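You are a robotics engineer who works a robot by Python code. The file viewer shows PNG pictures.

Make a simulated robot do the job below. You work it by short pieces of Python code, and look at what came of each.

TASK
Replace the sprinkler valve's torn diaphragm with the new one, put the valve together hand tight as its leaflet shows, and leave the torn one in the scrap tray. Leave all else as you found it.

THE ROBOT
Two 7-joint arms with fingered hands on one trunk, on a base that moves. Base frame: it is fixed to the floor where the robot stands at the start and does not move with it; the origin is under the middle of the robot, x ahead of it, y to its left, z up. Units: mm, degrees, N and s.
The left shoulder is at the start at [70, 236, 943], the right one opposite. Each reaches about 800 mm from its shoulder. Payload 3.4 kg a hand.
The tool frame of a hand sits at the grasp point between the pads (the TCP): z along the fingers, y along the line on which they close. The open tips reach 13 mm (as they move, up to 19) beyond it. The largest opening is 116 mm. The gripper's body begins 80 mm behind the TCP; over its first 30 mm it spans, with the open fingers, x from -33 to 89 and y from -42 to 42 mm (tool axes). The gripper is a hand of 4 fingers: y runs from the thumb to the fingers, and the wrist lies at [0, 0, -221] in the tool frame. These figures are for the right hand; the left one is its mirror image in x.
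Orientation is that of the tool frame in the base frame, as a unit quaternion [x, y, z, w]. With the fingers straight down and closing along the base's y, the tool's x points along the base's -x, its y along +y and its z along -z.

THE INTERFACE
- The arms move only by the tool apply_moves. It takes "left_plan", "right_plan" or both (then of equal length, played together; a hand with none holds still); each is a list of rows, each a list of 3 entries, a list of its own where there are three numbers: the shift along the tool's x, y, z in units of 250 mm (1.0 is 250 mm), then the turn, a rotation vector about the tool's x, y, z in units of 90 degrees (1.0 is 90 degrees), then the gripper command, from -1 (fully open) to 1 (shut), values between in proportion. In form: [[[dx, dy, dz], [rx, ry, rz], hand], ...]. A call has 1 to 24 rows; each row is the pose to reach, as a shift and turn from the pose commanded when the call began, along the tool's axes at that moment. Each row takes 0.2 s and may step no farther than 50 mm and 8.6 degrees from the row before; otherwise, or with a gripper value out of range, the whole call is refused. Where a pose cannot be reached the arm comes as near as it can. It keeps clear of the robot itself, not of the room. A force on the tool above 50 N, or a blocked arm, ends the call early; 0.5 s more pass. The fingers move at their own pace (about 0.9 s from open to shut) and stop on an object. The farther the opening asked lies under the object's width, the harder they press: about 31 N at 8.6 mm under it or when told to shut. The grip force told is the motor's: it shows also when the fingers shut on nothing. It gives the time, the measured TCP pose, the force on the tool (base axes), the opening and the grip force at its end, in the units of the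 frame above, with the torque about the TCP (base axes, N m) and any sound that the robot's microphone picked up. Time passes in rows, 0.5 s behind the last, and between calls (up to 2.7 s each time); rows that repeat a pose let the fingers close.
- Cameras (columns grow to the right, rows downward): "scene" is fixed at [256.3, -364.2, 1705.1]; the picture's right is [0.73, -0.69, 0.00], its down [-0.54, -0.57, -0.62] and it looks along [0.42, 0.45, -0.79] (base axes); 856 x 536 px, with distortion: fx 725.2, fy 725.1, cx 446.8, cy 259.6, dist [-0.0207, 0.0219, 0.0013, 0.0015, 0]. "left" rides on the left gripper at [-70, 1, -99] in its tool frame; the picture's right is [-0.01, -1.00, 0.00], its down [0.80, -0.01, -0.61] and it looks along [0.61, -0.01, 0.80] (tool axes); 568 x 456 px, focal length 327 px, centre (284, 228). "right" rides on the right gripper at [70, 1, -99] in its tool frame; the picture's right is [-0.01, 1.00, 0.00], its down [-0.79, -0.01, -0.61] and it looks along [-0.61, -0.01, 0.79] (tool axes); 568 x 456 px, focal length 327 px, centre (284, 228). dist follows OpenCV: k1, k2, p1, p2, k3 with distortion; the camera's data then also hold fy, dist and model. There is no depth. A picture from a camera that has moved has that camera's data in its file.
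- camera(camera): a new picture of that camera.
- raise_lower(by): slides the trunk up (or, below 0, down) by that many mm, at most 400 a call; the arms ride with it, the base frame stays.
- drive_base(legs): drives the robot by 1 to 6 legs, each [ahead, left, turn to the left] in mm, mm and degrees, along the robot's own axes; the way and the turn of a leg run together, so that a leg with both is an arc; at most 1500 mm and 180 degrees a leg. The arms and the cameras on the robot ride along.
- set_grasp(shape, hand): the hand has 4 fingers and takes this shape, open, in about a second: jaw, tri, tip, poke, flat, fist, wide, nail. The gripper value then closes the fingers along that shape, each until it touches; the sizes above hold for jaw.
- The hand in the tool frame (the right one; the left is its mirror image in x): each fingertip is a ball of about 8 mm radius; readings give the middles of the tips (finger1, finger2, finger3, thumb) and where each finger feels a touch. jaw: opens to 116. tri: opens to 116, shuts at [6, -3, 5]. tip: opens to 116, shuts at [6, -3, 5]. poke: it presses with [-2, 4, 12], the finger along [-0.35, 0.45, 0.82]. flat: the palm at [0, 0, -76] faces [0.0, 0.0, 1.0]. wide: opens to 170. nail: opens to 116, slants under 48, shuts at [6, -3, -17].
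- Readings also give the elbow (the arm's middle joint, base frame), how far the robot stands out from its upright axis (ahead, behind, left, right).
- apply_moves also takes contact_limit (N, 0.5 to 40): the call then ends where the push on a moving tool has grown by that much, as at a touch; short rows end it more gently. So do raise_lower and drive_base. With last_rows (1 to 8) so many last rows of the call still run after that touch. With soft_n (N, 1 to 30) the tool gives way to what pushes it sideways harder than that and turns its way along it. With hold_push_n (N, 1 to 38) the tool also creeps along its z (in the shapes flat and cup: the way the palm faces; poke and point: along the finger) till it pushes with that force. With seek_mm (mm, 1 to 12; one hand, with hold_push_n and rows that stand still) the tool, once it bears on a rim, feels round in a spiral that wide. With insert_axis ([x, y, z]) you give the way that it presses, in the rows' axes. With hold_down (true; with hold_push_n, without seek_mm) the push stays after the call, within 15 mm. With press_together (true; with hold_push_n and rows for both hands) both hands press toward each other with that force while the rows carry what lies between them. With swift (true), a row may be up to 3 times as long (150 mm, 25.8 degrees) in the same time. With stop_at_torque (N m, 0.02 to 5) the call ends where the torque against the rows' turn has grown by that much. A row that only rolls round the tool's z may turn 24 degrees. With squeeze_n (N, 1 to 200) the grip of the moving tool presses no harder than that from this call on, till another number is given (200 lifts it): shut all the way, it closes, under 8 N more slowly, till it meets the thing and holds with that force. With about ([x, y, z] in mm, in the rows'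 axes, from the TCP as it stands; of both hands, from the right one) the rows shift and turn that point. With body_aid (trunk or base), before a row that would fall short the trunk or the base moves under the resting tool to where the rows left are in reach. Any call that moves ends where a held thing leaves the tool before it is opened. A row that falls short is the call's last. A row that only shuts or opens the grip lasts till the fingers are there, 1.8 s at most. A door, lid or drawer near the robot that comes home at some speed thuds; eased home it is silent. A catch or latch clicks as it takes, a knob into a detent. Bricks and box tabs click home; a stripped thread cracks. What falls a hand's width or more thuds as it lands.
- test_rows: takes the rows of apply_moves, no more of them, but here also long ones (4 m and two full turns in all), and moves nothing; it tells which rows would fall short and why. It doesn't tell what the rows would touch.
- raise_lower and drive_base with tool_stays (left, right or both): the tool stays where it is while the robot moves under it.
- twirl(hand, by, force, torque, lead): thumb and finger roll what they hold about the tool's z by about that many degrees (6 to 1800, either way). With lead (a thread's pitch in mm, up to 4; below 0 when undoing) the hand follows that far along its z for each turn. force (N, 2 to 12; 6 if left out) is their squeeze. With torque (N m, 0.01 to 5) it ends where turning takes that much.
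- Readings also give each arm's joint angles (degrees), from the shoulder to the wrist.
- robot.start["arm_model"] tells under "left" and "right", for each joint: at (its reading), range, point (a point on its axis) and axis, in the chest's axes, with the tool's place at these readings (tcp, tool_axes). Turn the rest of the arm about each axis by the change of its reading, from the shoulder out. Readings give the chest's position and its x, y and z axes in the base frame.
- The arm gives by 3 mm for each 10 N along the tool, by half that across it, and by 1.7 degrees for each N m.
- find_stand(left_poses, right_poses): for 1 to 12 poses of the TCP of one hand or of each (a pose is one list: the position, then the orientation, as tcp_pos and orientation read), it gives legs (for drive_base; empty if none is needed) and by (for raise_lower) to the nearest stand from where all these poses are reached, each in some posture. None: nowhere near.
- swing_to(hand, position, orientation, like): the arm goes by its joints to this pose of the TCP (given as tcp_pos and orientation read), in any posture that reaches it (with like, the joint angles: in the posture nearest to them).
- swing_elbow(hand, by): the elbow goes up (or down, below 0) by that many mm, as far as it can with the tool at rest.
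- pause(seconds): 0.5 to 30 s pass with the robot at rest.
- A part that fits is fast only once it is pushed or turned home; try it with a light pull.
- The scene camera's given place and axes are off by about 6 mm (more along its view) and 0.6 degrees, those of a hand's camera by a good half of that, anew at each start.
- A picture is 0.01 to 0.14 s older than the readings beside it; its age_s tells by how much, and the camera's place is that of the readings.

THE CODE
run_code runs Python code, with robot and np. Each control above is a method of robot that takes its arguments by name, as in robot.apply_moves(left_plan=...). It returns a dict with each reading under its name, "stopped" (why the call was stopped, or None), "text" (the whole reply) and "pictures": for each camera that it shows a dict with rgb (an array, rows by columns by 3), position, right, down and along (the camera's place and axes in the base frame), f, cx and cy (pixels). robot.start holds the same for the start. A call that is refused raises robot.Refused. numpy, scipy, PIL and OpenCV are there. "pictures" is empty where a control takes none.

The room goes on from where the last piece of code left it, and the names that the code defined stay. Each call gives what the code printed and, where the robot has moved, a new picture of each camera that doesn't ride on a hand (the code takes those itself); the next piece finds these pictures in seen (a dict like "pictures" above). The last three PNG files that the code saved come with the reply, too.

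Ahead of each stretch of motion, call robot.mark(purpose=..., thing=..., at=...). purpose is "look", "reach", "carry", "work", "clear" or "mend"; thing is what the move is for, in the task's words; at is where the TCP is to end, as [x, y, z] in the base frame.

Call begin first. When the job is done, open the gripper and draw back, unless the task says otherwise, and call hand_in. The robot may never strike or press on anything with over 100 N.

Request:
begin()

```text
The code runs in /workdir/runs/start0.
t: 0.0
left_tcp_pos: [399.1, 97.4, 1071.1]
left_orientation: [-0.001, 1.0, 0.0, 0.0]
left_ft_force: [-0.3, -0.7, 0.1]
left_wrist_torque: [0.02, 0.03, -0.01]
left_finger_gap: 115.9
left_grip_force: 0.0
left_shape: jaw
left_fingertips: [[-19.3, 66.8, 4.9], [19.6, 66.2, 4.8], [19.3, -65.9, 4.4], [-18.7, -67.2, 5.2]]
left_joint angles: [140.9, 22.3, -96.0, 73.0, -46.8, 115.2, -31.8]
left_elbow: [238.9, 313.4, 1146.2]
right_tcp_pos: [358.2, -200.1, 1064.2]
right_orientation: [0.0, 1.0, 0.002, -0.002]
right_ft_force: [0.1, 0.6, -1.3]
right_wrist_torque: [-0.01, 0.02, 0.01]
right_finger_gap: 115.9
right_grip_force: 0.0
right_shape: jaw
right_fingertips: [[19.5, 65.8, 4.6], [-19.4, 65.4, 4.8], [-20.0, -66.1, 5.0], [19.1, -65.6, 4.6]]
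right_joint angles: [-14.1, 143.3, 54.2, 90.2, 145.4, -108.9, -46.5]
right_elbow: [141.5, -381.9, 1163.7]
trunk travel left (down, up): [-450.0, 490.0]
robot x, y, heading: [-5.4, 0.5, -0.2]
stands out: [495.0, 263.0, 381.0, 459.0]
chest position: [2.8, -0.3, 943.5]
chest axes: [[1.0, 0.0, -0.0021], [0.0, 1.0, 0.0004], [0.0021, -0.0004, 1.0]]
at 0 s; pictures: scene
```

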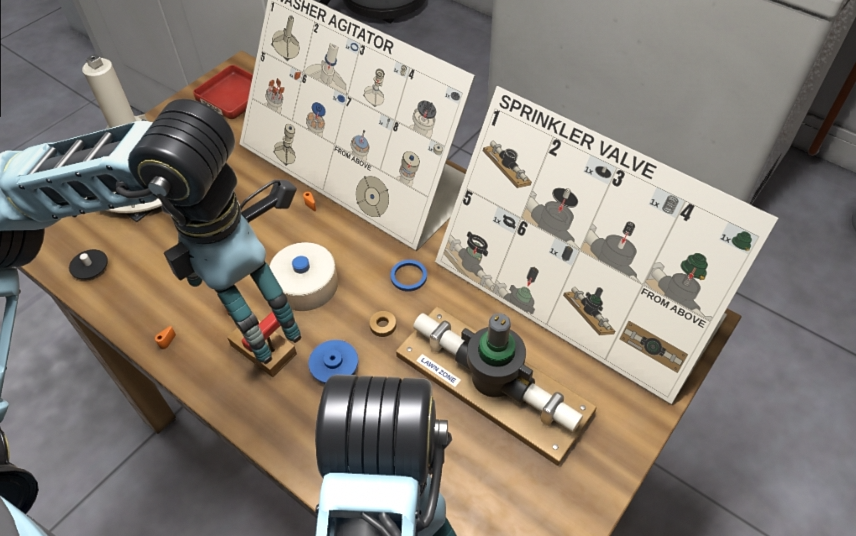

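```python
from PIL import Image
import cv2, json
print({k:(v if k not in('pictures','arm_model','text') else '...') for k,v in robot.start.items()})
print(robot.start['arm_model'])
P={}
for c in ['scene','left','right']:
    r=robot.camera(camera=c)
    P[c]=r['pictures'][c]
    print(c,{k:v for k,v in P[c].items() if k!='rgb'})
def save(rgb,name,box=None,s=1):
    im=Image.fromarray(rgb)
    if box: im=im.crop(box)
    if s!=1: im=im.resize((int(im.width*s),int(im.height*s)),Image.LANCZOS)
    im.save(name)
save(P['scene']['rgb'],'a.png',(430,70,790,410),3.5)
save(P['left']['rgb'],'l.png',None,2)
save(P['right']['rgb'],'r.png',None,2)
```

```text
{'stopped': None, 'text': '...', 't': 0.0, 'left_tcp_pos': [399.1, 97.4, 1071.1], 'left_orientation': [-0.001, 1.0, 0.0, 0.0], 'left_ft_force': [-0.3, -0.7, 0.1], 'left_wrist_torque': [0.02, 0.03, -0.01], 'left_finger_gap': 115.9, 'left_grip_force': 0.0, 'left_shape': 'jaw', 'left_fingertips': [[-19.3, 66.8, 4.9], [19.6, 66.2, 4.8], [19.3, -65.9, 4.4], [-18.7, -67.2, 5.2]], 'left_joint angles': [140.9, 22.3, -96.0, 73.0, -46.8, 115.2, -31.8], 'left_elbow': [238.9, 313.4, 1146.2], 'right_tcp_pos': [358.2, -200.1, 1064.2], 'right_orientation': [0.0, 1.0, 0.002, -0.002], 'right_ft_force': [0.1, 0.6, -1.3], 'right_wrist_torque': [-0.01, 0.02, 0.01], 'right_finger_gap': 115.9, 'right_grip_force': 0.0, 'right_shape': 'jaw', 'right_fingertips': [[19.5, 65.8, 4.6], [-19.4, 65.4, 4.8], [-20.0, -66.1, 5.0], [19.1, -65.6, 4.6]], 'right_joint angles': [-14.1, 143.3, 54.2, 90.2, 145.4, -108.9, -46.5], 'right_elbow': [141.5, -381.9, 1163.7], 'trunk travel left (down, up)': [-450.0, 490.0], 'robot x, y, heading': [-5.4, 0.5, -0.2], 'stands out': [495.0, 263.0, 381.0, 459.0], 'chest position': [2.8, -0.3, 943.5], 'chest axes': [[1.0, 0.0, -0.0021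], [0.0, 1.0, 0.0004], [0.0021, -0.0004, 1.0]], 'pictures': '...', 'arm_model': '...'}
{'left': {'at': [140.89, 22.26, -96.04, 72.96, -46.84, 115.16, -31.84], 'range': [[-66.0, 170.0], [-23.0, 147.0], [-147.0, 147.0], [2.0, 144.0], [-164.0, 164.0], [-115.0, 115.0], [-172.0, 172.0]], 'point': [[68.0, 169.6, 0.2], [68.0, 236.5, 0.1], [115.8, 267.6, 59.2], [236.4, 313.7, 203.4], [295.8, 257.2, 262.7], [393.9, 98.5, 351.0], [394.2, 98.5, 296.0]], 'axis': [[0.0, -1.0, 0.0004], [-0.7773, 0.0002, 0.6291], [-0.5822, -0.3791, -0.7192], [0.7479, 0.0971, -0.6566], [-0.4754, 0.7688, -0.4278], [0.8495, 0.5275, 0.004], [-0.0049, 0.0004, 1.0]], 'slides': [False, False, False, False, False, False, False], 'tcp': [395.0, 98.5, 129.6], 'tool_axes': [[-1.0, 0.0001, -0.0049], [0.0001, 1.0, -0.0004], [0.0049, -0.0004, -1.0]]}, 'right': {'at': [-14.07, 143.28, 54.19, 90.18, 145.41, -108.95, -46.47], 'range': [[-66.0, 170.0], [-23.0, 147.0], [-147.0, 147.0], [2.0, 144.0], [-164.0, 164.0], [-115.0, 115.0], [-172.0, 172.0]], 'point': [[68.0, -168.8, 0.3], [68.0, -235.7, 0.3], [83.8, -284.8, 64.2], [140.5, -380.5, 222.6], [212.5, -334.3, 276.7], [353.7, -199.7, 344.1], [353.9, -199.7, 289.1]], 'axis': [[0.0, -1.0, 0.0004], [-0.9705, 0.0001, 0.2411], [0.1932, -0.5976, 0.7781], [-0.7027, 0.4692, 0.5348], [0.6841, 0.652, 0.3269], [0.6894, -0.7244, 0.0021], [0.0031, 0.0002, -1.0]], 'slides': [False, False, False, False, False, False, False], 'tcp': [354.4, -199.7, 122.7], 'tool_axes': [[-1.0, -0.0008, -0.0031], [-0.0008, 1.0, 0.0001], [0.0031, 0.0002, -1.0]]}}
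scene {'position': array([ 256.3, -364.2, 1705.1]), 'right': array([ 0.7275, -0.6861,  0.    ]), 'down': array([-0.5386, -0.5711, -0.6194]), 'along': array([ 0.425 ,  0.4506, -0.785 ]), 'f': 725.2, 'cx': 446.8, 'cy': 259.6, 'fy': 725.1, 'dist': array([-0.0207,  0.0219,  0.0013,  0.0015,  0.    ]), 'model': 'radial', 'age_s': 0.03}
left {'position': array([ 469.5,   98.8, 1170.3]), 'right': array([ 8.7e-03, -1.0e+00,  7.0e-04]), 'down': array([-0.7953, -0.0065,  0.6063]), 'along': array([-0.6062, -0.0058, -0.7953]), 'f': 327.2, 'cx': 284.0, 'cy': 228.0, 'age_s': 0.017}
right {'position': array([ 288.5, -199.6, 1162.1]), 'right': array([0.009 , 1.    , 0.0019]), 'down': array([ 0.7948, -0.0083,  0.6068]), 'along': array([ 0.6067, -0.004 , -0.7949]), 'f': 327.2, 'cx': 284.0, 'cy': 228.0, 'age_s': 0.021}
at 0 s; pictures: a.png, l.png, r.png
```

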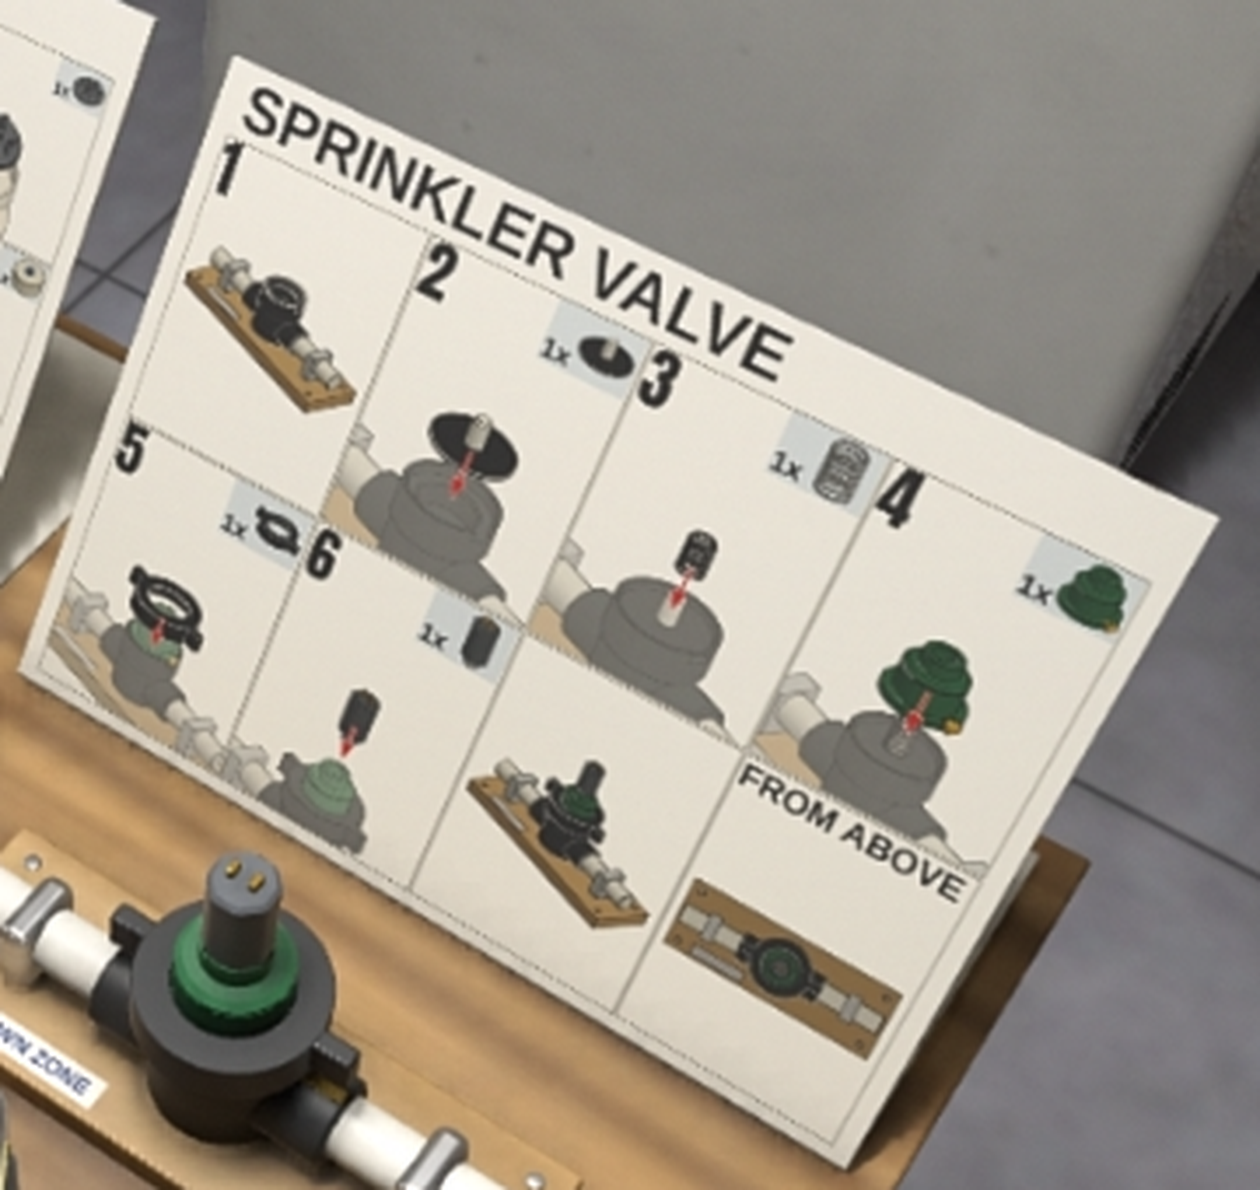

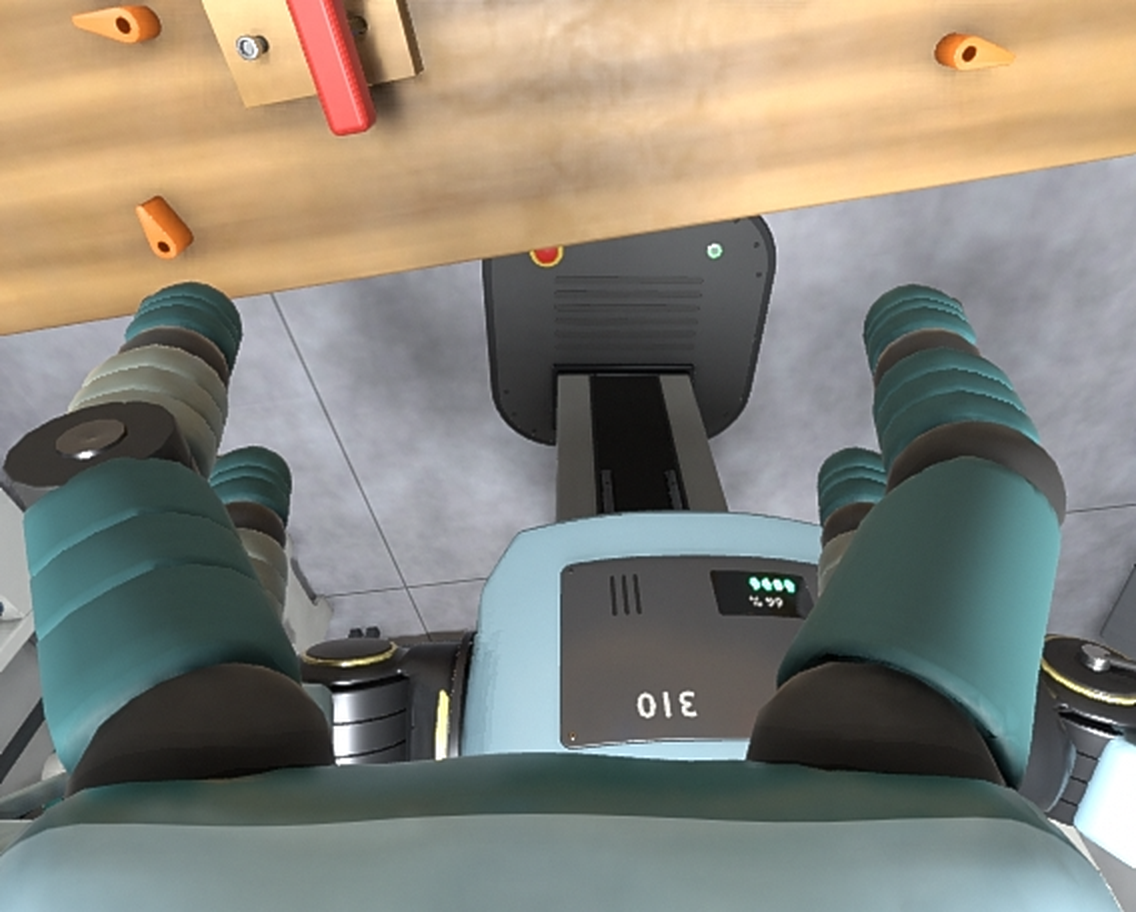

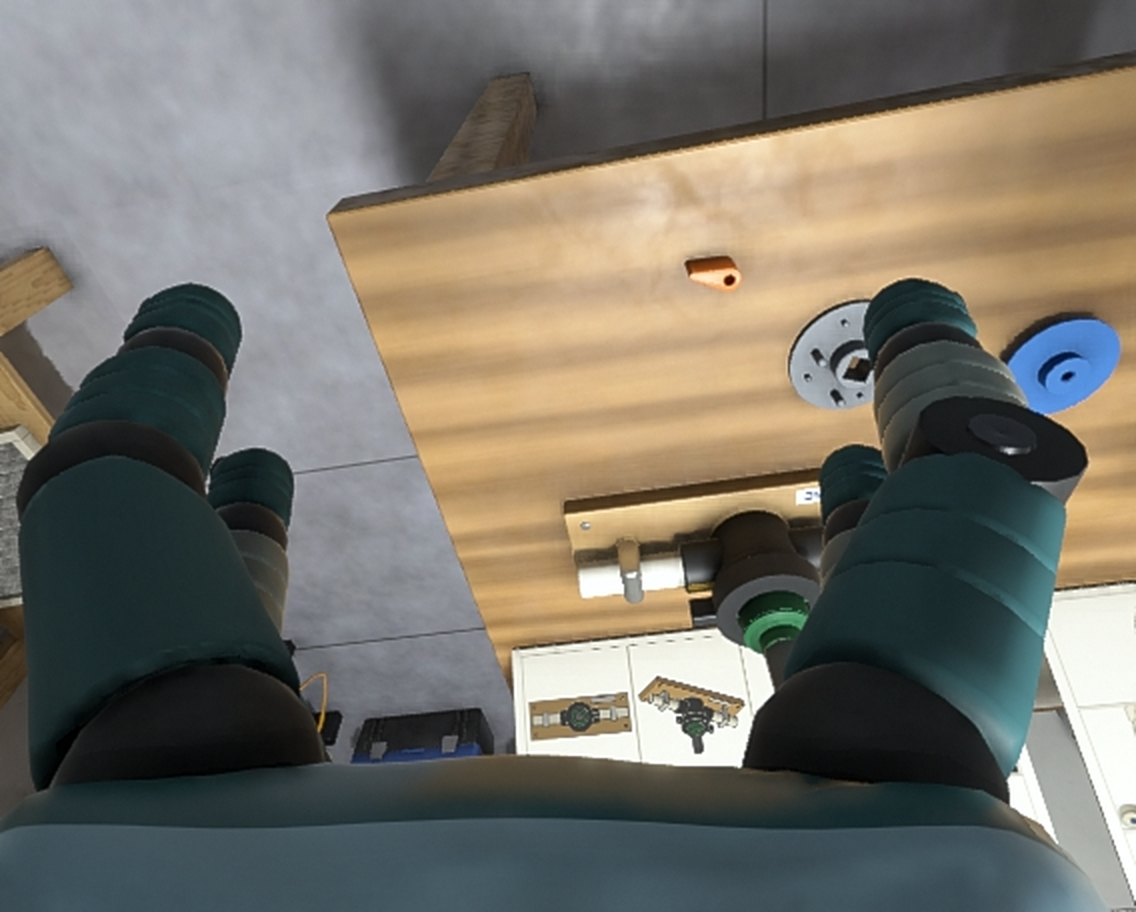

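```python
S=P['scene']['rgb']
save(S,'a.png',(380,280,620,480),5)
save(S,'b.png',(0,30,440,420),2.8)
# rectify leaflet
src=np.float32([[497,86],[778,218],[673,404],[436,262]])
W,H=1600,1100
M=cv2.getPerspectiveTransform(src,np.float32([[0,0],[W,0],[W,H],[0,H]]))
Image.fromarray(cv2.warpPerspective(S,M,(W,H),flags=cv2.INTER_CUBIC)).save('c.png')
```

```text
at 0 s; pictures: a.png, b.png, c.png
```

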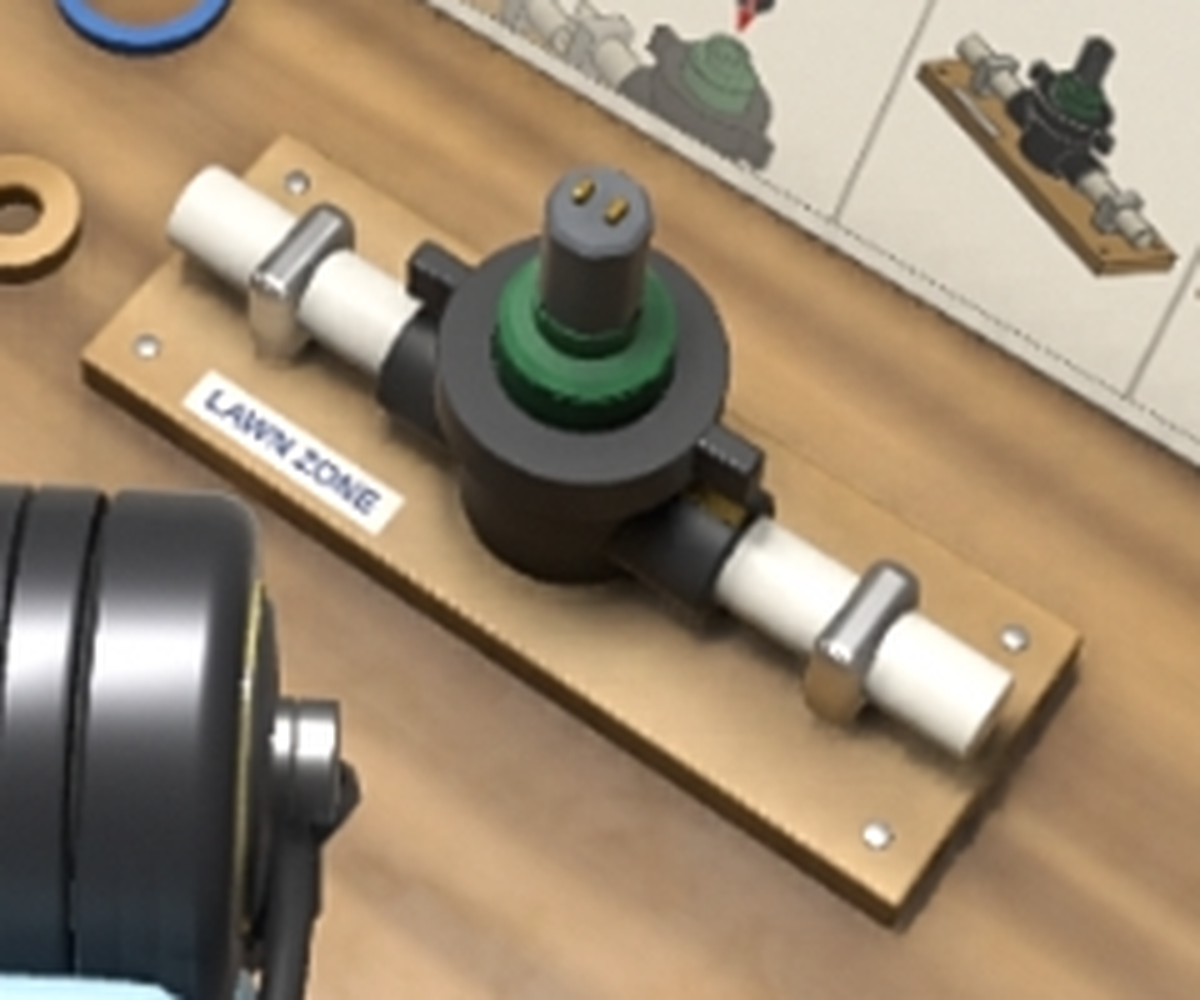

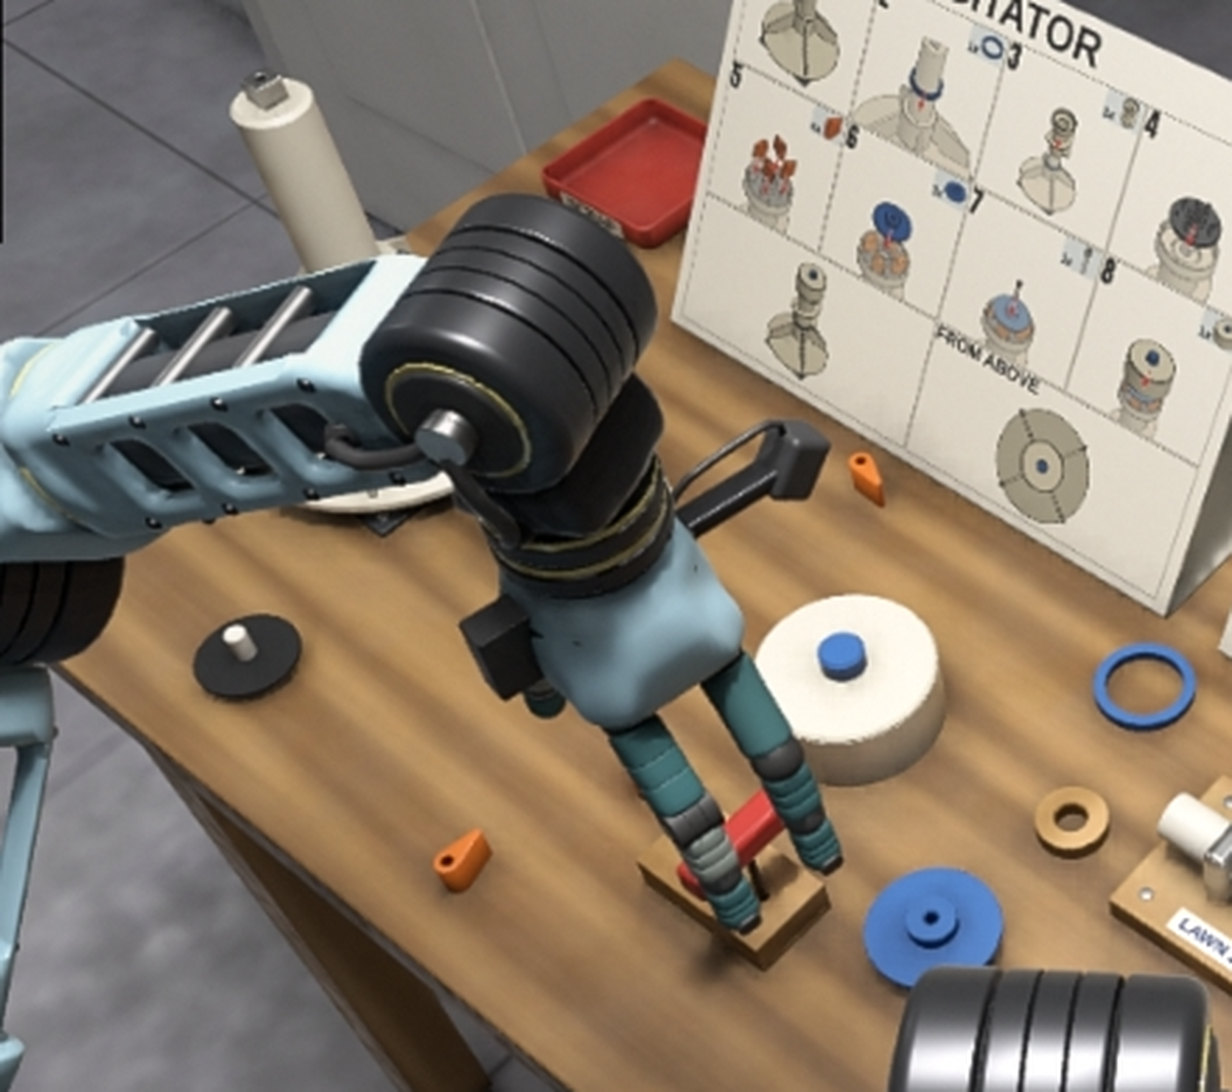

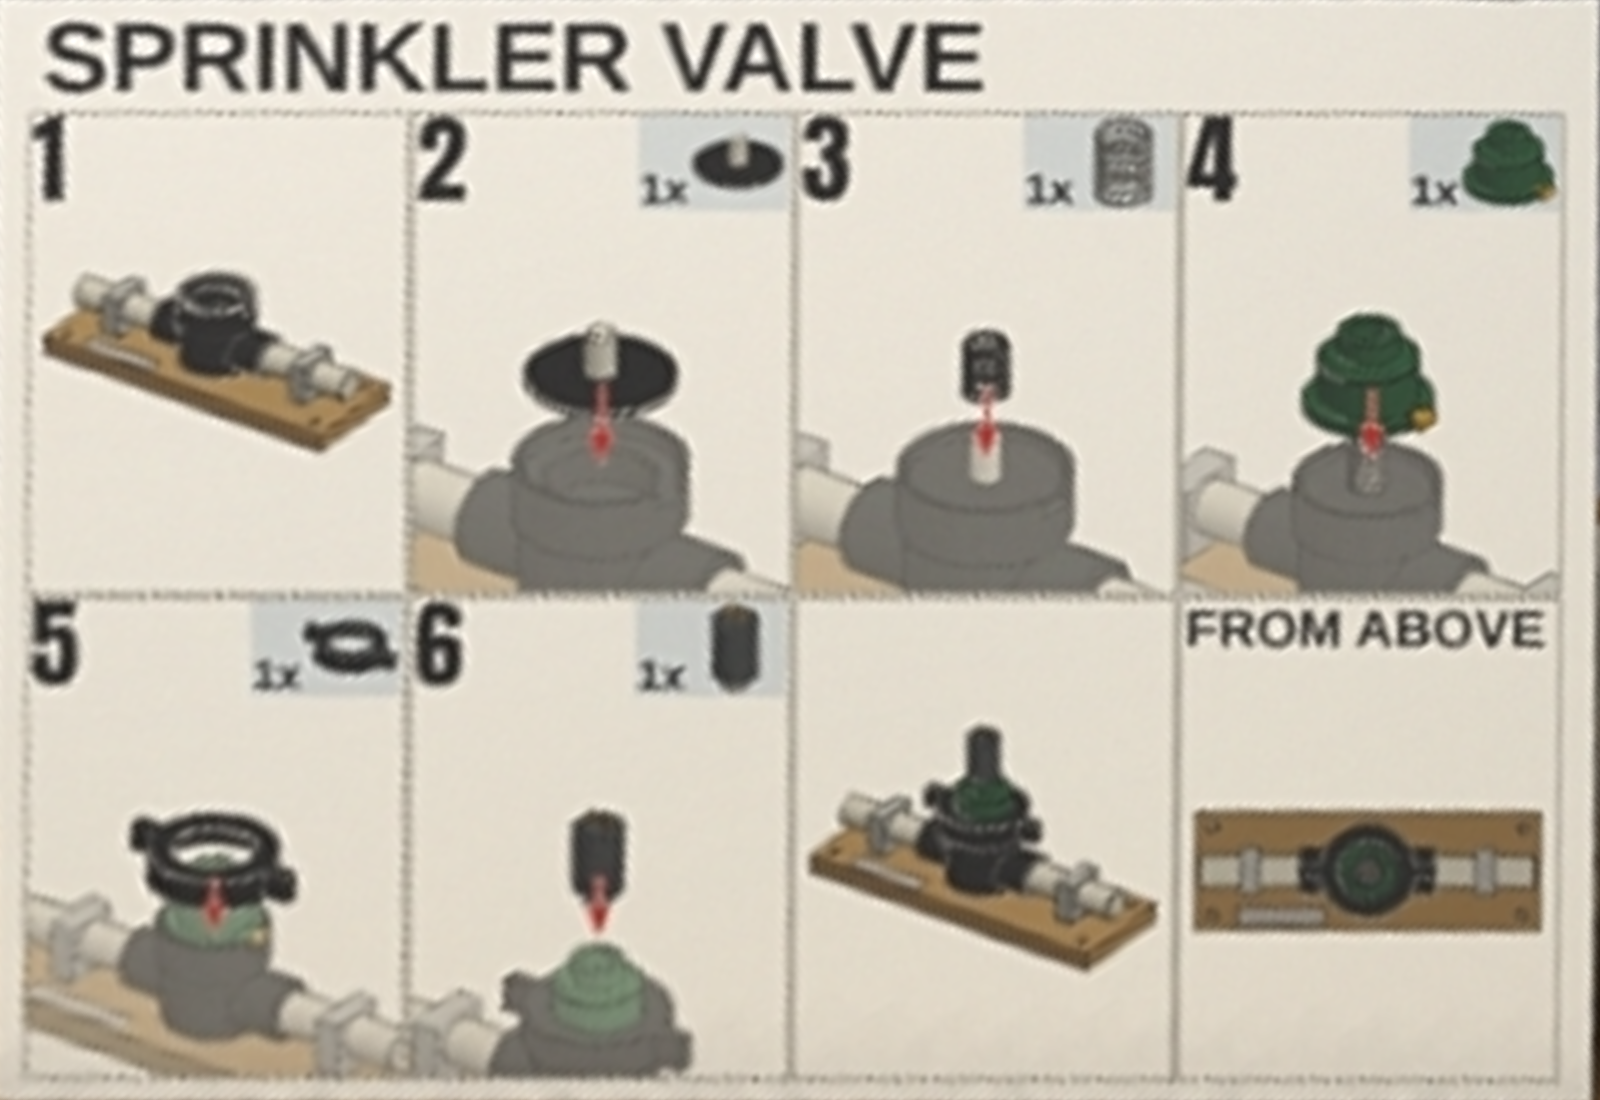

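```python
from scipy.spatial.transform import Rotation as Rot
np.set_printoptions(precision=1,suppress=True)
def ray(p,u,v):
    if 'dist' in p:
        K=np.array([[p['f'],0,p['cx']],[0,p['fy'],p['cy']],[0,0,1]])
        x,y=cv2.undistortPoints(np.array([[[u,v]]],float),K,np.array(p['dist']))[0,0]
    else:
        x=(u-p['cx'])/p['f']; y=(v-p['cy'])/p['f']
    d=np.array(p['right'])*x+np.array(p['down'])*y+np.array(p['along'])
    return np.array(p['position'],float),d/np.linalg.norm(d)
def onz(p,u,v,z):
    o,d=ray(p,u,v); return o+d*(z-o[2])/d[2]
def tri(*obs):
    A=np.zeros((3,3));b=np.zeros(3);R=[]
    for p,u,v in obs:
        o,d=ray(p,u,v);M=np.eye(3)-np.outer(d,d);A+=M;b+=M@o;R.append((o,M))
    X=np.linalg.solve(A,b)
    return X,[round(float(np.linalg.norm(M@(X-o))),1) for o,M in R]
def proj(p,X):
    X=np.atleast_2d(np.array(X,float))-p['position']
    x=X@p['right'];y=X@p['down'];z=X@p['along'];x=x/z;y=y/z
    if 'dist' in p:
        k1,k2,p1,p2,k3=p['dist'];r2=x*x+y*y;f=1+k1*r2+k2*r2*r2
        x,y=x*f+2*p1*x*y+p2*(r2+2*x*x),y*f+p1*(r2+2*y*y)+2*p2*x*y
    return np.stack([x*p['f']+p['cx'],y*p.get('fy',p['f'])+p['cy']],1)
s,l,r_=P['scene'],P['left'],P['right']
print('dog',tri((l,481,26),(r_,365,139.5)))
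print('blue',tri((s,332.5,357.7),(r_,533.3,188)))
print('screw',tri((s,555.2,446.8),(r_,292.5,262.5)))
print('board corner',tri((s,558.4,461.5),(r_,282.5,257)))
print('dog2',tri((s,159,337.5),(l,61.5,12)))
save(r_['rgb'],'a.png',(260,220,460,390),6)
```

```text
dog (array([ 437.5, -101.5,  788.7]), [4.9, 4.9])
blue (array([515.1, 145.8, 774.4]), [7.3, 7.3])
screw (array([ 626.6, -182. ,  809.7]), [8.2, 8.2])
board corner (array([ 614. , -197.5,  811.1]), [7.4, 7.4])
dog2 (array([390.8, 469.6, 581.4]), [47.1, 47.1])
at 0 s; pictures: a.png
```

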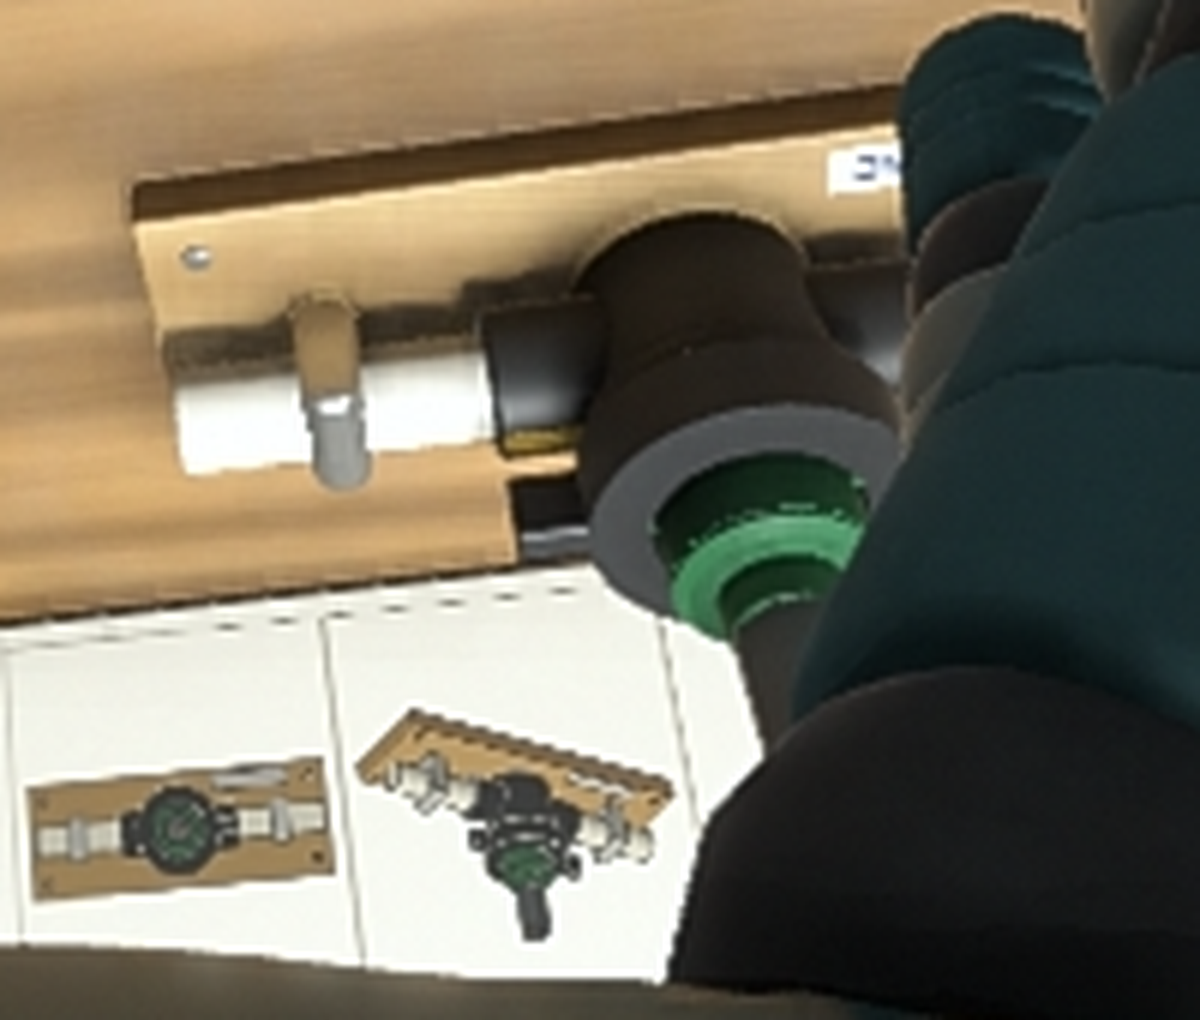

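```python
def pose(r,h):
    return np.array(r[h+'_tcp_pos'],float),Rot.from_quat(r[h+'_orientation'])
p,R=pose(robot.start,'left')
tips=p+R.apply(robot.start['left_fingertips'])
uv=proj(s,tips);print(tips,uv)
im=cv2.resize(S[240:400,190:350],None,fx=7,fy=7,interpolation=cv2.INTER_CUBIC)
for u,v in uv: cv2.circle(im,(int((u-190+.5)*7),int((v-240+.5)*7)),5,(255,0,255),-1)
Image.fromarray(im).save('a.png')
zt=785
for n,(u,v) in dict(newdia=(88.5,264),tray=(224,92),trayc1=(194,93),trayc2=(232,118),trayc3=(233,66),blue=(333,361),bluering=(408.5,275),woodring=(383,323),dog2=(164,338),dog3=(309,200),white=(305,285),tabNE=(741,315),tabNW=(241,51),tabSW=(20,268),leafL=(436,262),leafR=(673,404),leaf2L=(240,145),leaf2R=(416,248),block=(262,350)).items():
    print(n,onz(s,u,v,zt))
for n,(u,v) in dict(b1=(396.5,351),b2=(558.4,461.5),b3=(596,407.5),b4=(436.5,307)).items(): print(n,onz(s,u,v,zt+12))
print('right cam')
for n,(u,v) in dict(tabSE=(164,107),tabS=(568,33),tabE=(255,340),dog=(358,136),grey=(425,178),blue=(531,183),leg=(257,38)).items(): print(n,onz(r_,u,v,zt))
print('left cam')
for n,(u,v) in dict(tabS1=(0,167),tabS2=(568,77),dog=(485,26),dogA=(83,113),dogB=(60,12),blk1=(123,53),blk2=(211,36)).items(): print(n,onz(l,u,v,zt))
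```

```text
[[ 418.3  164.2 1066.2]
 [ 379.4  163.6 1066.3]
 [ 379.9   31.5 1066.7]
 [ 417.9   30.2 1065.9]] [[228.  265.7]
 [198.  285.3]
 [267.4 361.4]
 [298.7 340.6]]
newdia [326.6 555.6 785. ]
tray [723.5 776.9 785. ]
trayc1 [678.4 815.5 785. ]
trayc2 [692.1 699.1 785. ]
trayc3 [782.6 836.1 785. ]
blue [504.7 140.9 785. ]
bluering [688.7 183.  785. ]
woodring [600.4 141.3 785. ]
dog2 [344.6 345.7 785. ]
dog3 [671.1 423.4 785. ]
white [557.  280.2 785. ]
tabNE [1007.3 -222.2  785. ]
tabNW [823.  868.1 785. ]
tabSW [242.  624.4 785. ]
leafL [738.4 172.3 785. ]
leafR [ 808.1 -239.8  785. ]
leaf2L [661.3 624.1 785. ]
leaf2R [734.4 216.2 785. ]
block [439.8 227.6 785. ]
b1 [578.9  84.3 797. ]
b2 [ 623.3 -187.8  797. ]
b3 [ 719.5 -171.9  797. ]
b4 [673.7 101.2 797. ]
right cam
tabSE [ 402.9 -335.5  785. ]
tabS [334.5  84.1 785. ]
tabE [ 852.2 -260.9  785. ]
dog [ 439.  -111.9  785. ]
grey [496.5 -17.5 785. ]
blue [505.3 123.8 785. ]
leg [ 336.  -226.5  785. ]
left cam
tabS1 [272.2 464.8 785. ]
tabS2 [ 386.4 -213.4  785. ]
dog [ 433.3 -104.2  785. ]
dogA [342.7 332.1 785. ]
dogB [441.4 318.9 785. ]
blk1 [405.8 267.3 785. ]
blk2 [422.2 172.8 785. ]
at 0 s; pictures: a.png
```

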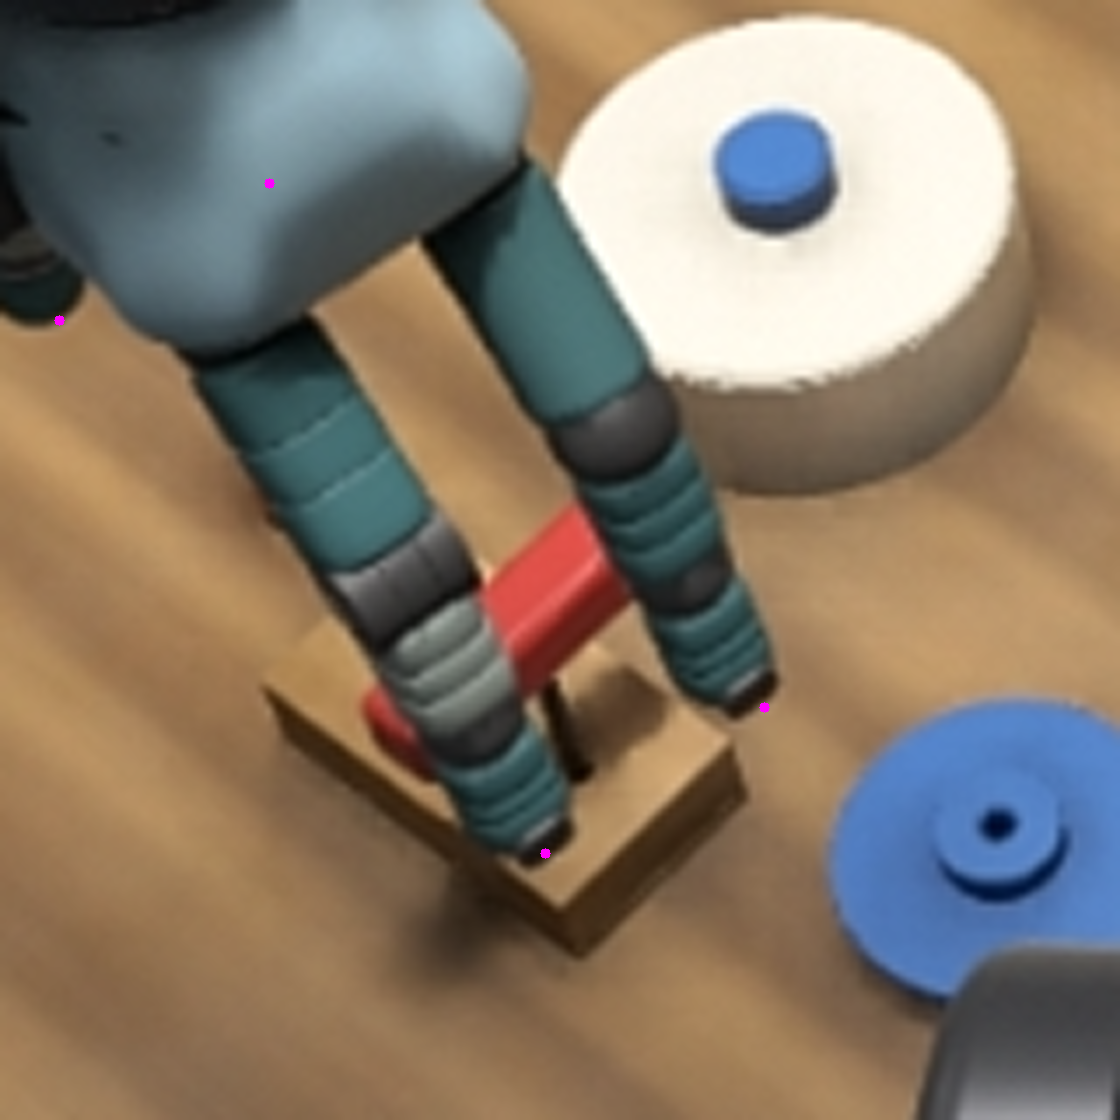

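```python
from scipy.optimize import least_squares
AM=robot.start['arm_model']
def fk(h,q):
    m=AM[h];R=np.eye(3);t=np.zeros(3);pts=[]
    for i in range(7):
        a=np.array(m['axis'][i]);a=a/np.linalg.norm(a);p=np.array(m['point'][i])
        pts.append(R@p+t)
        Ri=Rot.from_rotvec(a*np.radians(q[i]-m['at'][i])).as_matrix()
        t=R@(p-Ri@p)+t;R=R@Ri
    return R@np.array(m['tcp'])+t,R@np.array(m['tool_axes']).T,np.array(pts)
def chest(x,y,hd,z): return np.array([x,y,z]),Rot.from_euler('z',hd,degrees=True).as_matrix()
def ik(h,C,pos,Rm,q0,w=0.02):
    lo,hi=np.array(AM[h]['range']).T
    pt=C[1].T@(np.array(pos)-C[0]);Rt=C[1].T@Rm
    def f(q):
        p,R,_=fk(h,q)
        return np.r_[p-pt,200*Rot.from_matrix(R@Rt.T).as_rotvec(),w*(q-q0)*np.array([1,1,1,.3,.3,.3,.05])]
    o=least_squares(f,np.clip(q0,lo+1,hi-1),bounds=(lo,hi))
    return o.x,np.linalg.norm(o.fun[:6]),(C[1]@fk(h,o.x)[2][3])+C[0]
def down(yaw): # fingers down; yaw=0 is the start orientation
    return (Rot.from_euler('z',yaw,degrees=True)*Rot.from_quat([0,1,0,0]))
for h in ['left','right']:
    for q in ([0]*7,[30,0,0,0,0,0,0],[0,30,0,0,0,0,0],[0,0,0,90,0,0,0],[0,0,30,90,0,0,0],[0,0,0,90,0,30,0],[0,0,0,90,30,30,0]):
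        p,R,pts=fk(h,np.array(q,float));print(h,q,p,R[:,2],R[:,0],'elb',pts[3],'wr',pts[5])
C=chest(195,-10,9,1170)
rng=np.random.default_rng(0)
for h,pos in [('right',[649,-55,930]),('left',[649,-55,880])]:
    lo,hi=np.array(AM[h]['range']).T
    for k in range(10):
        q,e,el=ik(h,C,pos,down(9).as_matrix(),rng.uniform(lo,hi),0.001)
        if e<1: print(h,q,round(e,2),el)
```

```text
left [0, 0, 0, 0, 0, 0, 0] [  69.9  236.2 -798.2] [ 0. -0. -1.] [ 0.  1. -0.] elb [  97.3  236.4 -273.2] wr [  69.4  236.3 -576.8]
left [30, 0, 0, 0, 0, 0, 0] [ 468.8  236.2 -690.2] [ 0.5 -0.  -0.9] [ 0.  1. -0.] elb [ 230.1  236.4 -221.9] wr [ 357.7  236.3 -498.8]
left [0, 30, 0, 0, 0, 0, 0] [  69.7  635.4 -691.3] [ 0.   0.5 -0.9] [-0.   0.9  0.5] elb [  97.3  373.2 -236.7] wr [  69.2  524.8 -499.6]
left [0, 0, 0, 90, 0, 0, 0] [ 622.3  236.4 -300.7] [1. 0. 0.] [-0.  1. -0.] elb [  97.3  236.4 -273.2] wr [ 400.9  236.4 -301.2]
left [0, 0, 30, 90, 0, 0, 0] [ 548.1  513.2 -300.9] [0.9 0.5 0. ] [-0.5  0.9 -0. ] elb [  93.5  250.7 -273.3] wr [ 356.3  402.5 -301.4]
left [0, 0, 0, 90, 0, 30, 0] [ 592.3  236.4 -190. ] [0.9 0.  0.5] [-0.  1. -0.] elb [  97.3  236.4 -273.2] wr [ 400.9  236.4 -301.2]
left [0, 0, 0, 90, 30, 30, 0] [ 592.3  291.8 -204.9] [0.9 0.3 0.4] [ 0.   0.9 -0.5] elb [  97.3  236.4 -273.2] wr [ 400.9  236.4 -301.2]
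right [0, 0, 0, 0, 0, 0, 0] [  69.5 -235.9 -798.1] [ 0. -0. -1.] [ 0.  1. -0.] elb [  97.3 -235.7 -273.2] wr [  69.1 -235.9 -576.7]
right [30, 0, 0, 0, 0, 0, 0] [ 468.5 -235.9 -690.3] [ 0.5 -0.  -0.9] [ 0.  1. -0.] elb [ 230.1 -235.7 -221.9] wr [ 357.5 -235.8 -498.8]
right [0, 30, 0, 0, 0, 0, 0] [  69.3 -635.1 -691. ] [ 0.  -0.5 -0.9] [ 0.   0.9 -0.5] elb [  97.2 -372.5 -236.5] wr [  68.9 -524.3 -499.3]
right [0, 0, 0, 90, 0, 0, 0] [ 622.2 -235.8 -300.9] [1. 0. 0.] [-0.  1. -0.] elb [  97.3 -235.7 -273.2] wr [ 400.8 -235.8 -301.3]
right [0, 0, 30, 90, 0, 0, 0] [ 548.  -512.6 -300.9] [ 0.9 -0.5  0. ] [0.5 0.9 0. ] elb [  93.4 -250.1 -273.2] wr [ 356.3 -401.9 -301.4]
right [0, 0, 0, 90, 0, 30, 0] [ 592.3 -235.7 -190.3] [0.9 0.  0.5] [-0.  1. -0.] elb [  97.3 -235.7 -273.2] wr [ 400.8 -235.8 -301.3]
right [0, 0, 0, 90, 30, 30, 0] [ 592.3 -291.  -205. ] [ 0.9 -0.2  0.4] [-0.   0.9  0.5] elb [  97.3 -235.7 -273.2] wr [ 400.8 -235.7 -301.3]
right [ 115.6   31.8 -123.   106.3  -73.    66.9  154.7] 0.0 [ 543.4 -318.4 1262.5]
right [  53.3   28.5  -50.8  106.3 -117.8  115.   150.3] 0.0 [ 526.1 -308.5 1035.2]
right [  69.3   36.3  -69.7  106.3   76.1 -101.7  -24.4] 0.0 [ 543.  -335.4 1096.4]
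left [  68.3  -10.   -75.5   65.  -117.1   96.6  -19.4] 0.0 [ 482.5  199.3 1079.6]
left [ 102.6  -14.9 -120.8   65.   117.7  -66.   160.4] 0.0 [ 491.6  181.1 1212.5]
left [  59.9  -13.   -64.2   65.  -131.4  103.1  -23.9] 0.0 [ 467.9  184.8 1050.8]
at 0 s; pictures: none, as the robot has not moved
```

```python
def best(h,C,pos,Rm,q0):
    lo,hi=np.array(AM[h]['range']).T
    pt=C[1].T@(np.array(pos)-C[0]);Rt=C[1].T@Rm
    def f(q):
        p,R,_=fk(h,q)
        m=np.minimum(q-lo,hi-q)
        return np.r_[p-pt,200*Rot.from_matrix(R@Rt.T).as_rotvec(),0.3*np.exp(-m[:6]/15)]
    o=least_squares(f,np.clip(q0,lo+1,hi-1),bounds=(lo,hi))
    return o.x,round(np.linalg.norm(o.fun[:6]),1),(C[1]@fk(h,o.x)[2][3])+C[0]
for cz in (1080,1150,1220):
    C=chest(190,-10,9,cz);print('---',cz)
    for pos in ([649,-55,1000],[649,-55,870],[490,-215,800],[600,130,830]):
        print('R',pos,*best('right',C,pos,down(9).as_matrix(),np.array([80,36,-80,100,80,-95,-24.])))
        print('Rf',pos,*best('right',C,pos,down(9).as_matrix(),np.array([-40,143,54,90,145,-100,-46.])))
    for pos in ([649,-55,950],[649,-55,870],[327,545,805]):
        print('L',pos,*best('left',C,pos,down(9).as_matrix(),np.array([110,10,-96,73,-70,95,-30.])))
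```

```text
--- 1080
R [649, -55, 1000] [ 127.8   33.1 -111.3   98.4  120.9  -87.1  -31.5] 0.0 [ 510.2 -326.3 1222. ]
Rf [649, -55, 1000] [-54.8 146.2  71.9  98.4 118.9 -88.9 -30.4] 0.0 [ 514.6 -328.5 1213.3]
R [649, -55, 870] [ 106.9   36.6 -107.7  105.2  101.4  -79.5  -24.6] 0.0 [ 541.5 -335.8 1141.1]
Rf [649, -55, 870] [-63.1 147.   60.5 105.2 109.  -71.6 -26.8] 0.0 [ 534.2 -323.7 1178.2]
R [490, -215, 800] [   1.8   64.1  -14.2  144.    68.8 -106.2  -34.5] 20.0 [ 363.6 -467.2  955.5]
Rf [490, -215, 800] [-48.9 103.4  31.7 144.   84.7 -74.  -27. ] 20.0 [ 408.9 -479.8 1113.4]
R [600, 130, 830] [  94.7    1.6 -100.4   81.5   96.3  -80.6  -11. ] 0.0 [ 561.1 -168.7 1097.9]
Rf [600, 130, 830] [-66.  147.   63.1 118.9  99.3 -47.5  -9.6] 119.7 [ 538.6 -322.5 1168. ]
L [649, -55, 950] [109.2 -10.1 -98.   61.6 -67.8  89.4 -19.8] 0.0 [ 479.6  198.2 1164. ]
L [649, -55, 870] [ 96.5  -8.9 -96.5  65.1 -80.8  86.  -16.7] 0.0 [ 492.3  205.8 1107.9]
L [327, 545, 805] [ 66.7 126.  -87.8 121.5 -87.   68.7 -94.7] 0.0 [  58.6  450.  1135.2]
--- 1150
R [649, -55, 1000] [ 117.2   35.6 -109.5  103.5  110.8  -82.5  -27.2] 0.0 [ 529.  -333.6 1251.2]
Rf [649, -55, 1000] [-58.  146.1  64.7 103.5 114.6 -78.8 -28.8] 0.0 [ 522.9 -328.5 1268.5]
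R [649, -55, 870] [  94.2   36.7 -105.3  104.1   90.3  -76.8  -23.1] 0.0 [ 549.1 -334.5 1160.5]
Rf [649, -55, 870] [-66.  147.   52.1 108.  103.3 -59.1 -25.1] 13.7 [ 539.4 -324.9 1233.1]
R [490, -215, 800] [ 53.3  82.2 -86.6 143.9  59.9 -75.3 -24.5] 0.0 [ 388.7 -487.6 1112.6]
Rf [490, -215, 800] [-48.9 122.6  11.4 143.9  66.7 -48.9  -9.7] 0.0 [ 460.9 -435.9 1229.4]
R [600, 130, 830] [ 82.1   1.  -98.8  78.2  84.1 -79.7 -11.6] 0.0 [ 557.8 -166.4 1108.7]
Rf [600, 130, 830] [-66.  147.   53.7 120.8  93.3 -37.9  -7.9] 142.3 [ 539.3 -324.5 1233.7]
L [649, -55, 950] [ 98.2  -9.  -96.7  65.  -79.2  86.4 -16.9] 0.0 [ 491.4  205.4 1185.3]
L [649, -55, 870] [ 84.7  -9.2 -94.9  63.7 -92.8  84.1 -16.7] 0.0 [ 492.3  204.3 1123.9]
L [327, 545, 805] [ 48.3 118.5 -88.2 117.1 -88.   50.  -91.8] 0.0 [ 103.3  473.1 1220.6]
--- 1220
R [649, -55, 1000] [ 105.1   36.7 -107.4  105.2   99.8  -79.1  -24.3] 0.0 [ 543.1 -335.9 1274. ]
Rf [649, -55, 1000] [-64.6 147.   60.5 105.2 107.6 -70.9 -26.3] 0.0 [ 536.6 -323.3 1312.4]
R [649, -55, 870] [  81.4   35.4 -102.4   99.6   80.   -74.2  -23.7] 0.0 [ 548.1 -329.  1178.8]
Rf [649, -55, 870] [-66.  147.   40.8 111.1  97.9 -43.5 -23.2] 42.1 [ 539.6 -328.1 1298.5]
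R [490, -215, 800] [ 40.8  75.4 -86.1 134.   48.9 -68.8 -23.9] 0.0 [ 398.3 -476.4 1148.6]
Rf [490, -215, 800] [-66.  139.8  11.4 134.   50.6 -34.6  11.3] 0.0 [ 523.9 -370.3 1281.5]
R [600, 130, 830] [ 69.2  -0.7 -95.8  71.1  71.9 -78.5 -15.3] 0.0 [ 540.4 -160.7 1121. ]
Rf [600, 130, 830] [-66.  147.   45.3 122.   86.9 -29.8  -5.7] 174.1 [ 539.6 -326.8 1300.2]
L [649, -55, 950] [ 86.4  -9.1 -95.2  64.2 -91.1  84.4 -16.5] 0.0 [ 493.   205.  1201.6]
L [649, -55, 870] [  72.9  -11.   -92.8   57.8 -104.4   81.7  -19.7] 0.0 [ 480.8  194.  1142.3]
L [327, 545, 805] [ 30.3 108.  -83.8 109.3 -90.   36.3 -87.6] 0.0 [ 152.   495.8 1271.1]
at 0 s; pictures: none, as the robot has not moved
```

```python
import time
ST={'r':robot.start}
LOG=[]
def upd(r,show=True,hands=('left','right')):
    ST['r']=r;LOG.append(r)
    if show:
        for ln in r['text'].split('\n'):
            k=ln.split(':')[0]
            if any(k.startswith(h) for h in ('left_','right_') if h[:-1] not in hands): continue
            if k in('chest axes','trunk travel left (down, up)','stands out') : continue
            print(ln)
    return r
SC=dict(s); SC['cx']=s['cx']-4; SC['cy']=s['cy']-4.5
for z in (880,900,920,940): print(z,onz(SC,499.6,322.5,z),onz(SC,496.6,353,z))
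c=(onz(SC,396.5,351,797)+onz(SC,596,407.5,797)+onz(SC,558.4,461.5,797)+onz(SC,436.5,307,797))/4;print(c)
robot.mark(purpose='reach',thing='sprinkler valve',at=[540,-150,1304])
r=upd(robot.raise_lower(by=240),False);print(r['stopped'])
r=upd(robot.drive_base(legs=[[180,-10,9.3]]));print(r['stands out'])
```

```text
880 [679.3 -27.5 880. ] [642.2 -57.7 880. ]
900 [669.  -35.7 900. ] [632.8 -65.1 900. ]
920 [658.8 -43.8 920. ] [623.5 -72.6 920. ]
940 [648.5 -52.  940. ] [614.1 -80.  940. ]
[647.8 -52.5 797. ]
None
t: 5.7
left_tcp_pos: [560.9, 163.5, 1310.0]
left_orientation: [-0.08, 0.997, 0.0, -0.002]
left_ft_force: [0.3, -0.5, 0.2]
left_wrist_torque: [-0.03, -0.01, -0.01]
left_finger_gap: 115.9
left_grip_force: 0.0
left_shape: jaw
left_fingertips: [[-19.3, 66.8, 4.9], [19.6, 66.2, 4.8], [19.3, -65.9, 4.4], [-18.7, -67.2, 5.2]]
left_joint angles: [140.8, 22.2, -95.9, 72.7, -46.9, 115.4, -31.8]
left_elbow: [362.9, 353.0, 1383.5]
right_tcp_pos: [568.2, -134.6, 1303.7]
right_orientation: [-0.08, 0.997, 0.001, -0.003]
right_ft_force: [0.3, -0.6, -0.5]
right_wrist_torque: [0.01, -0.02, -0.02]
right_finger_gap: 115.9
right_grip_force: 0.1
right_shape: jaw
right_fingertips: [[19.5, 65.8, 4.6], [-19.4, 65.4, 4.8], [-20.0, -66.1, 5.0], [19.1, -65.6, 4.6]]
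right_joint angles: [-14.2, 143.3, 54.2, 90.1, 145.4, -109.0, -46.4]
right_elbow: [380.2, -348.6, 1404.6]
robot x, y, heading: [177.2, 7.0, 9.0]
chest position: [182.2, 4.4, 1182.8]
[498.0, 263.0, 381.0, 459.0]
at 6 s; pictures: scene
```

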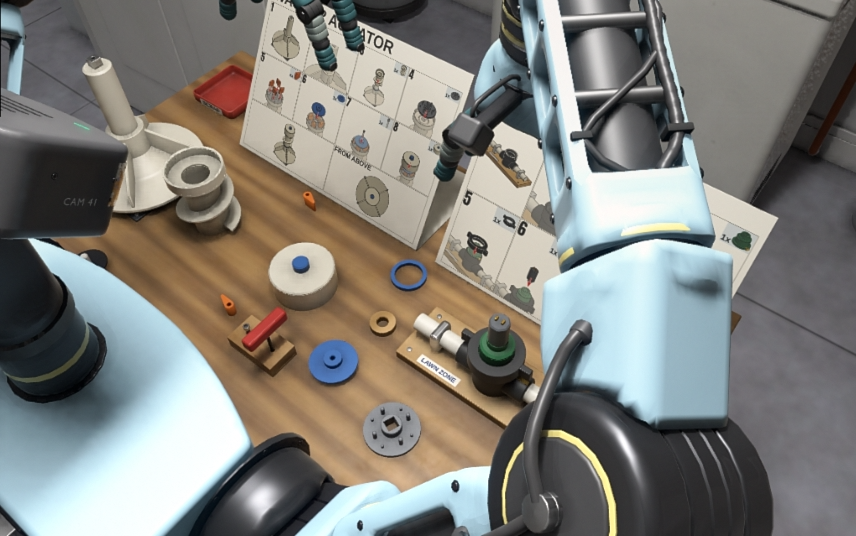

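```python
PICS={}
def snap(c,name,fn=None,s=2,box=None):
    r=robot.camera(camera=c);p=dict(r['pictures'][c])
    if c!='scene':
        src=r if c+'_tcp_pos' in r else ST['r']
        p['tcp'],p['R']=pose(src,c)
    p['cam']=c
    PICS[name]=p
    if fn: save(p['rgb'],fn,box,s)
    return p
for c in P: 
    PICS[c+'0']=dict(P[c],cam=c)
    if c!='scene': PICS[c+'0']['tcp'],PICS[c+'0']['R']=pose(robot.start,c)
snap('left','left1','l.png');snap('right','right1','r.png');snap('scene','scene1','a.png',3,(60,30,460,400))
print(robot.camera(camera='right').keys())
```

```text
dict_keys(['stopped', 'text', 'taken', 'pictures'])
at 6 s; pictures: l.png, r.png, a.png
```

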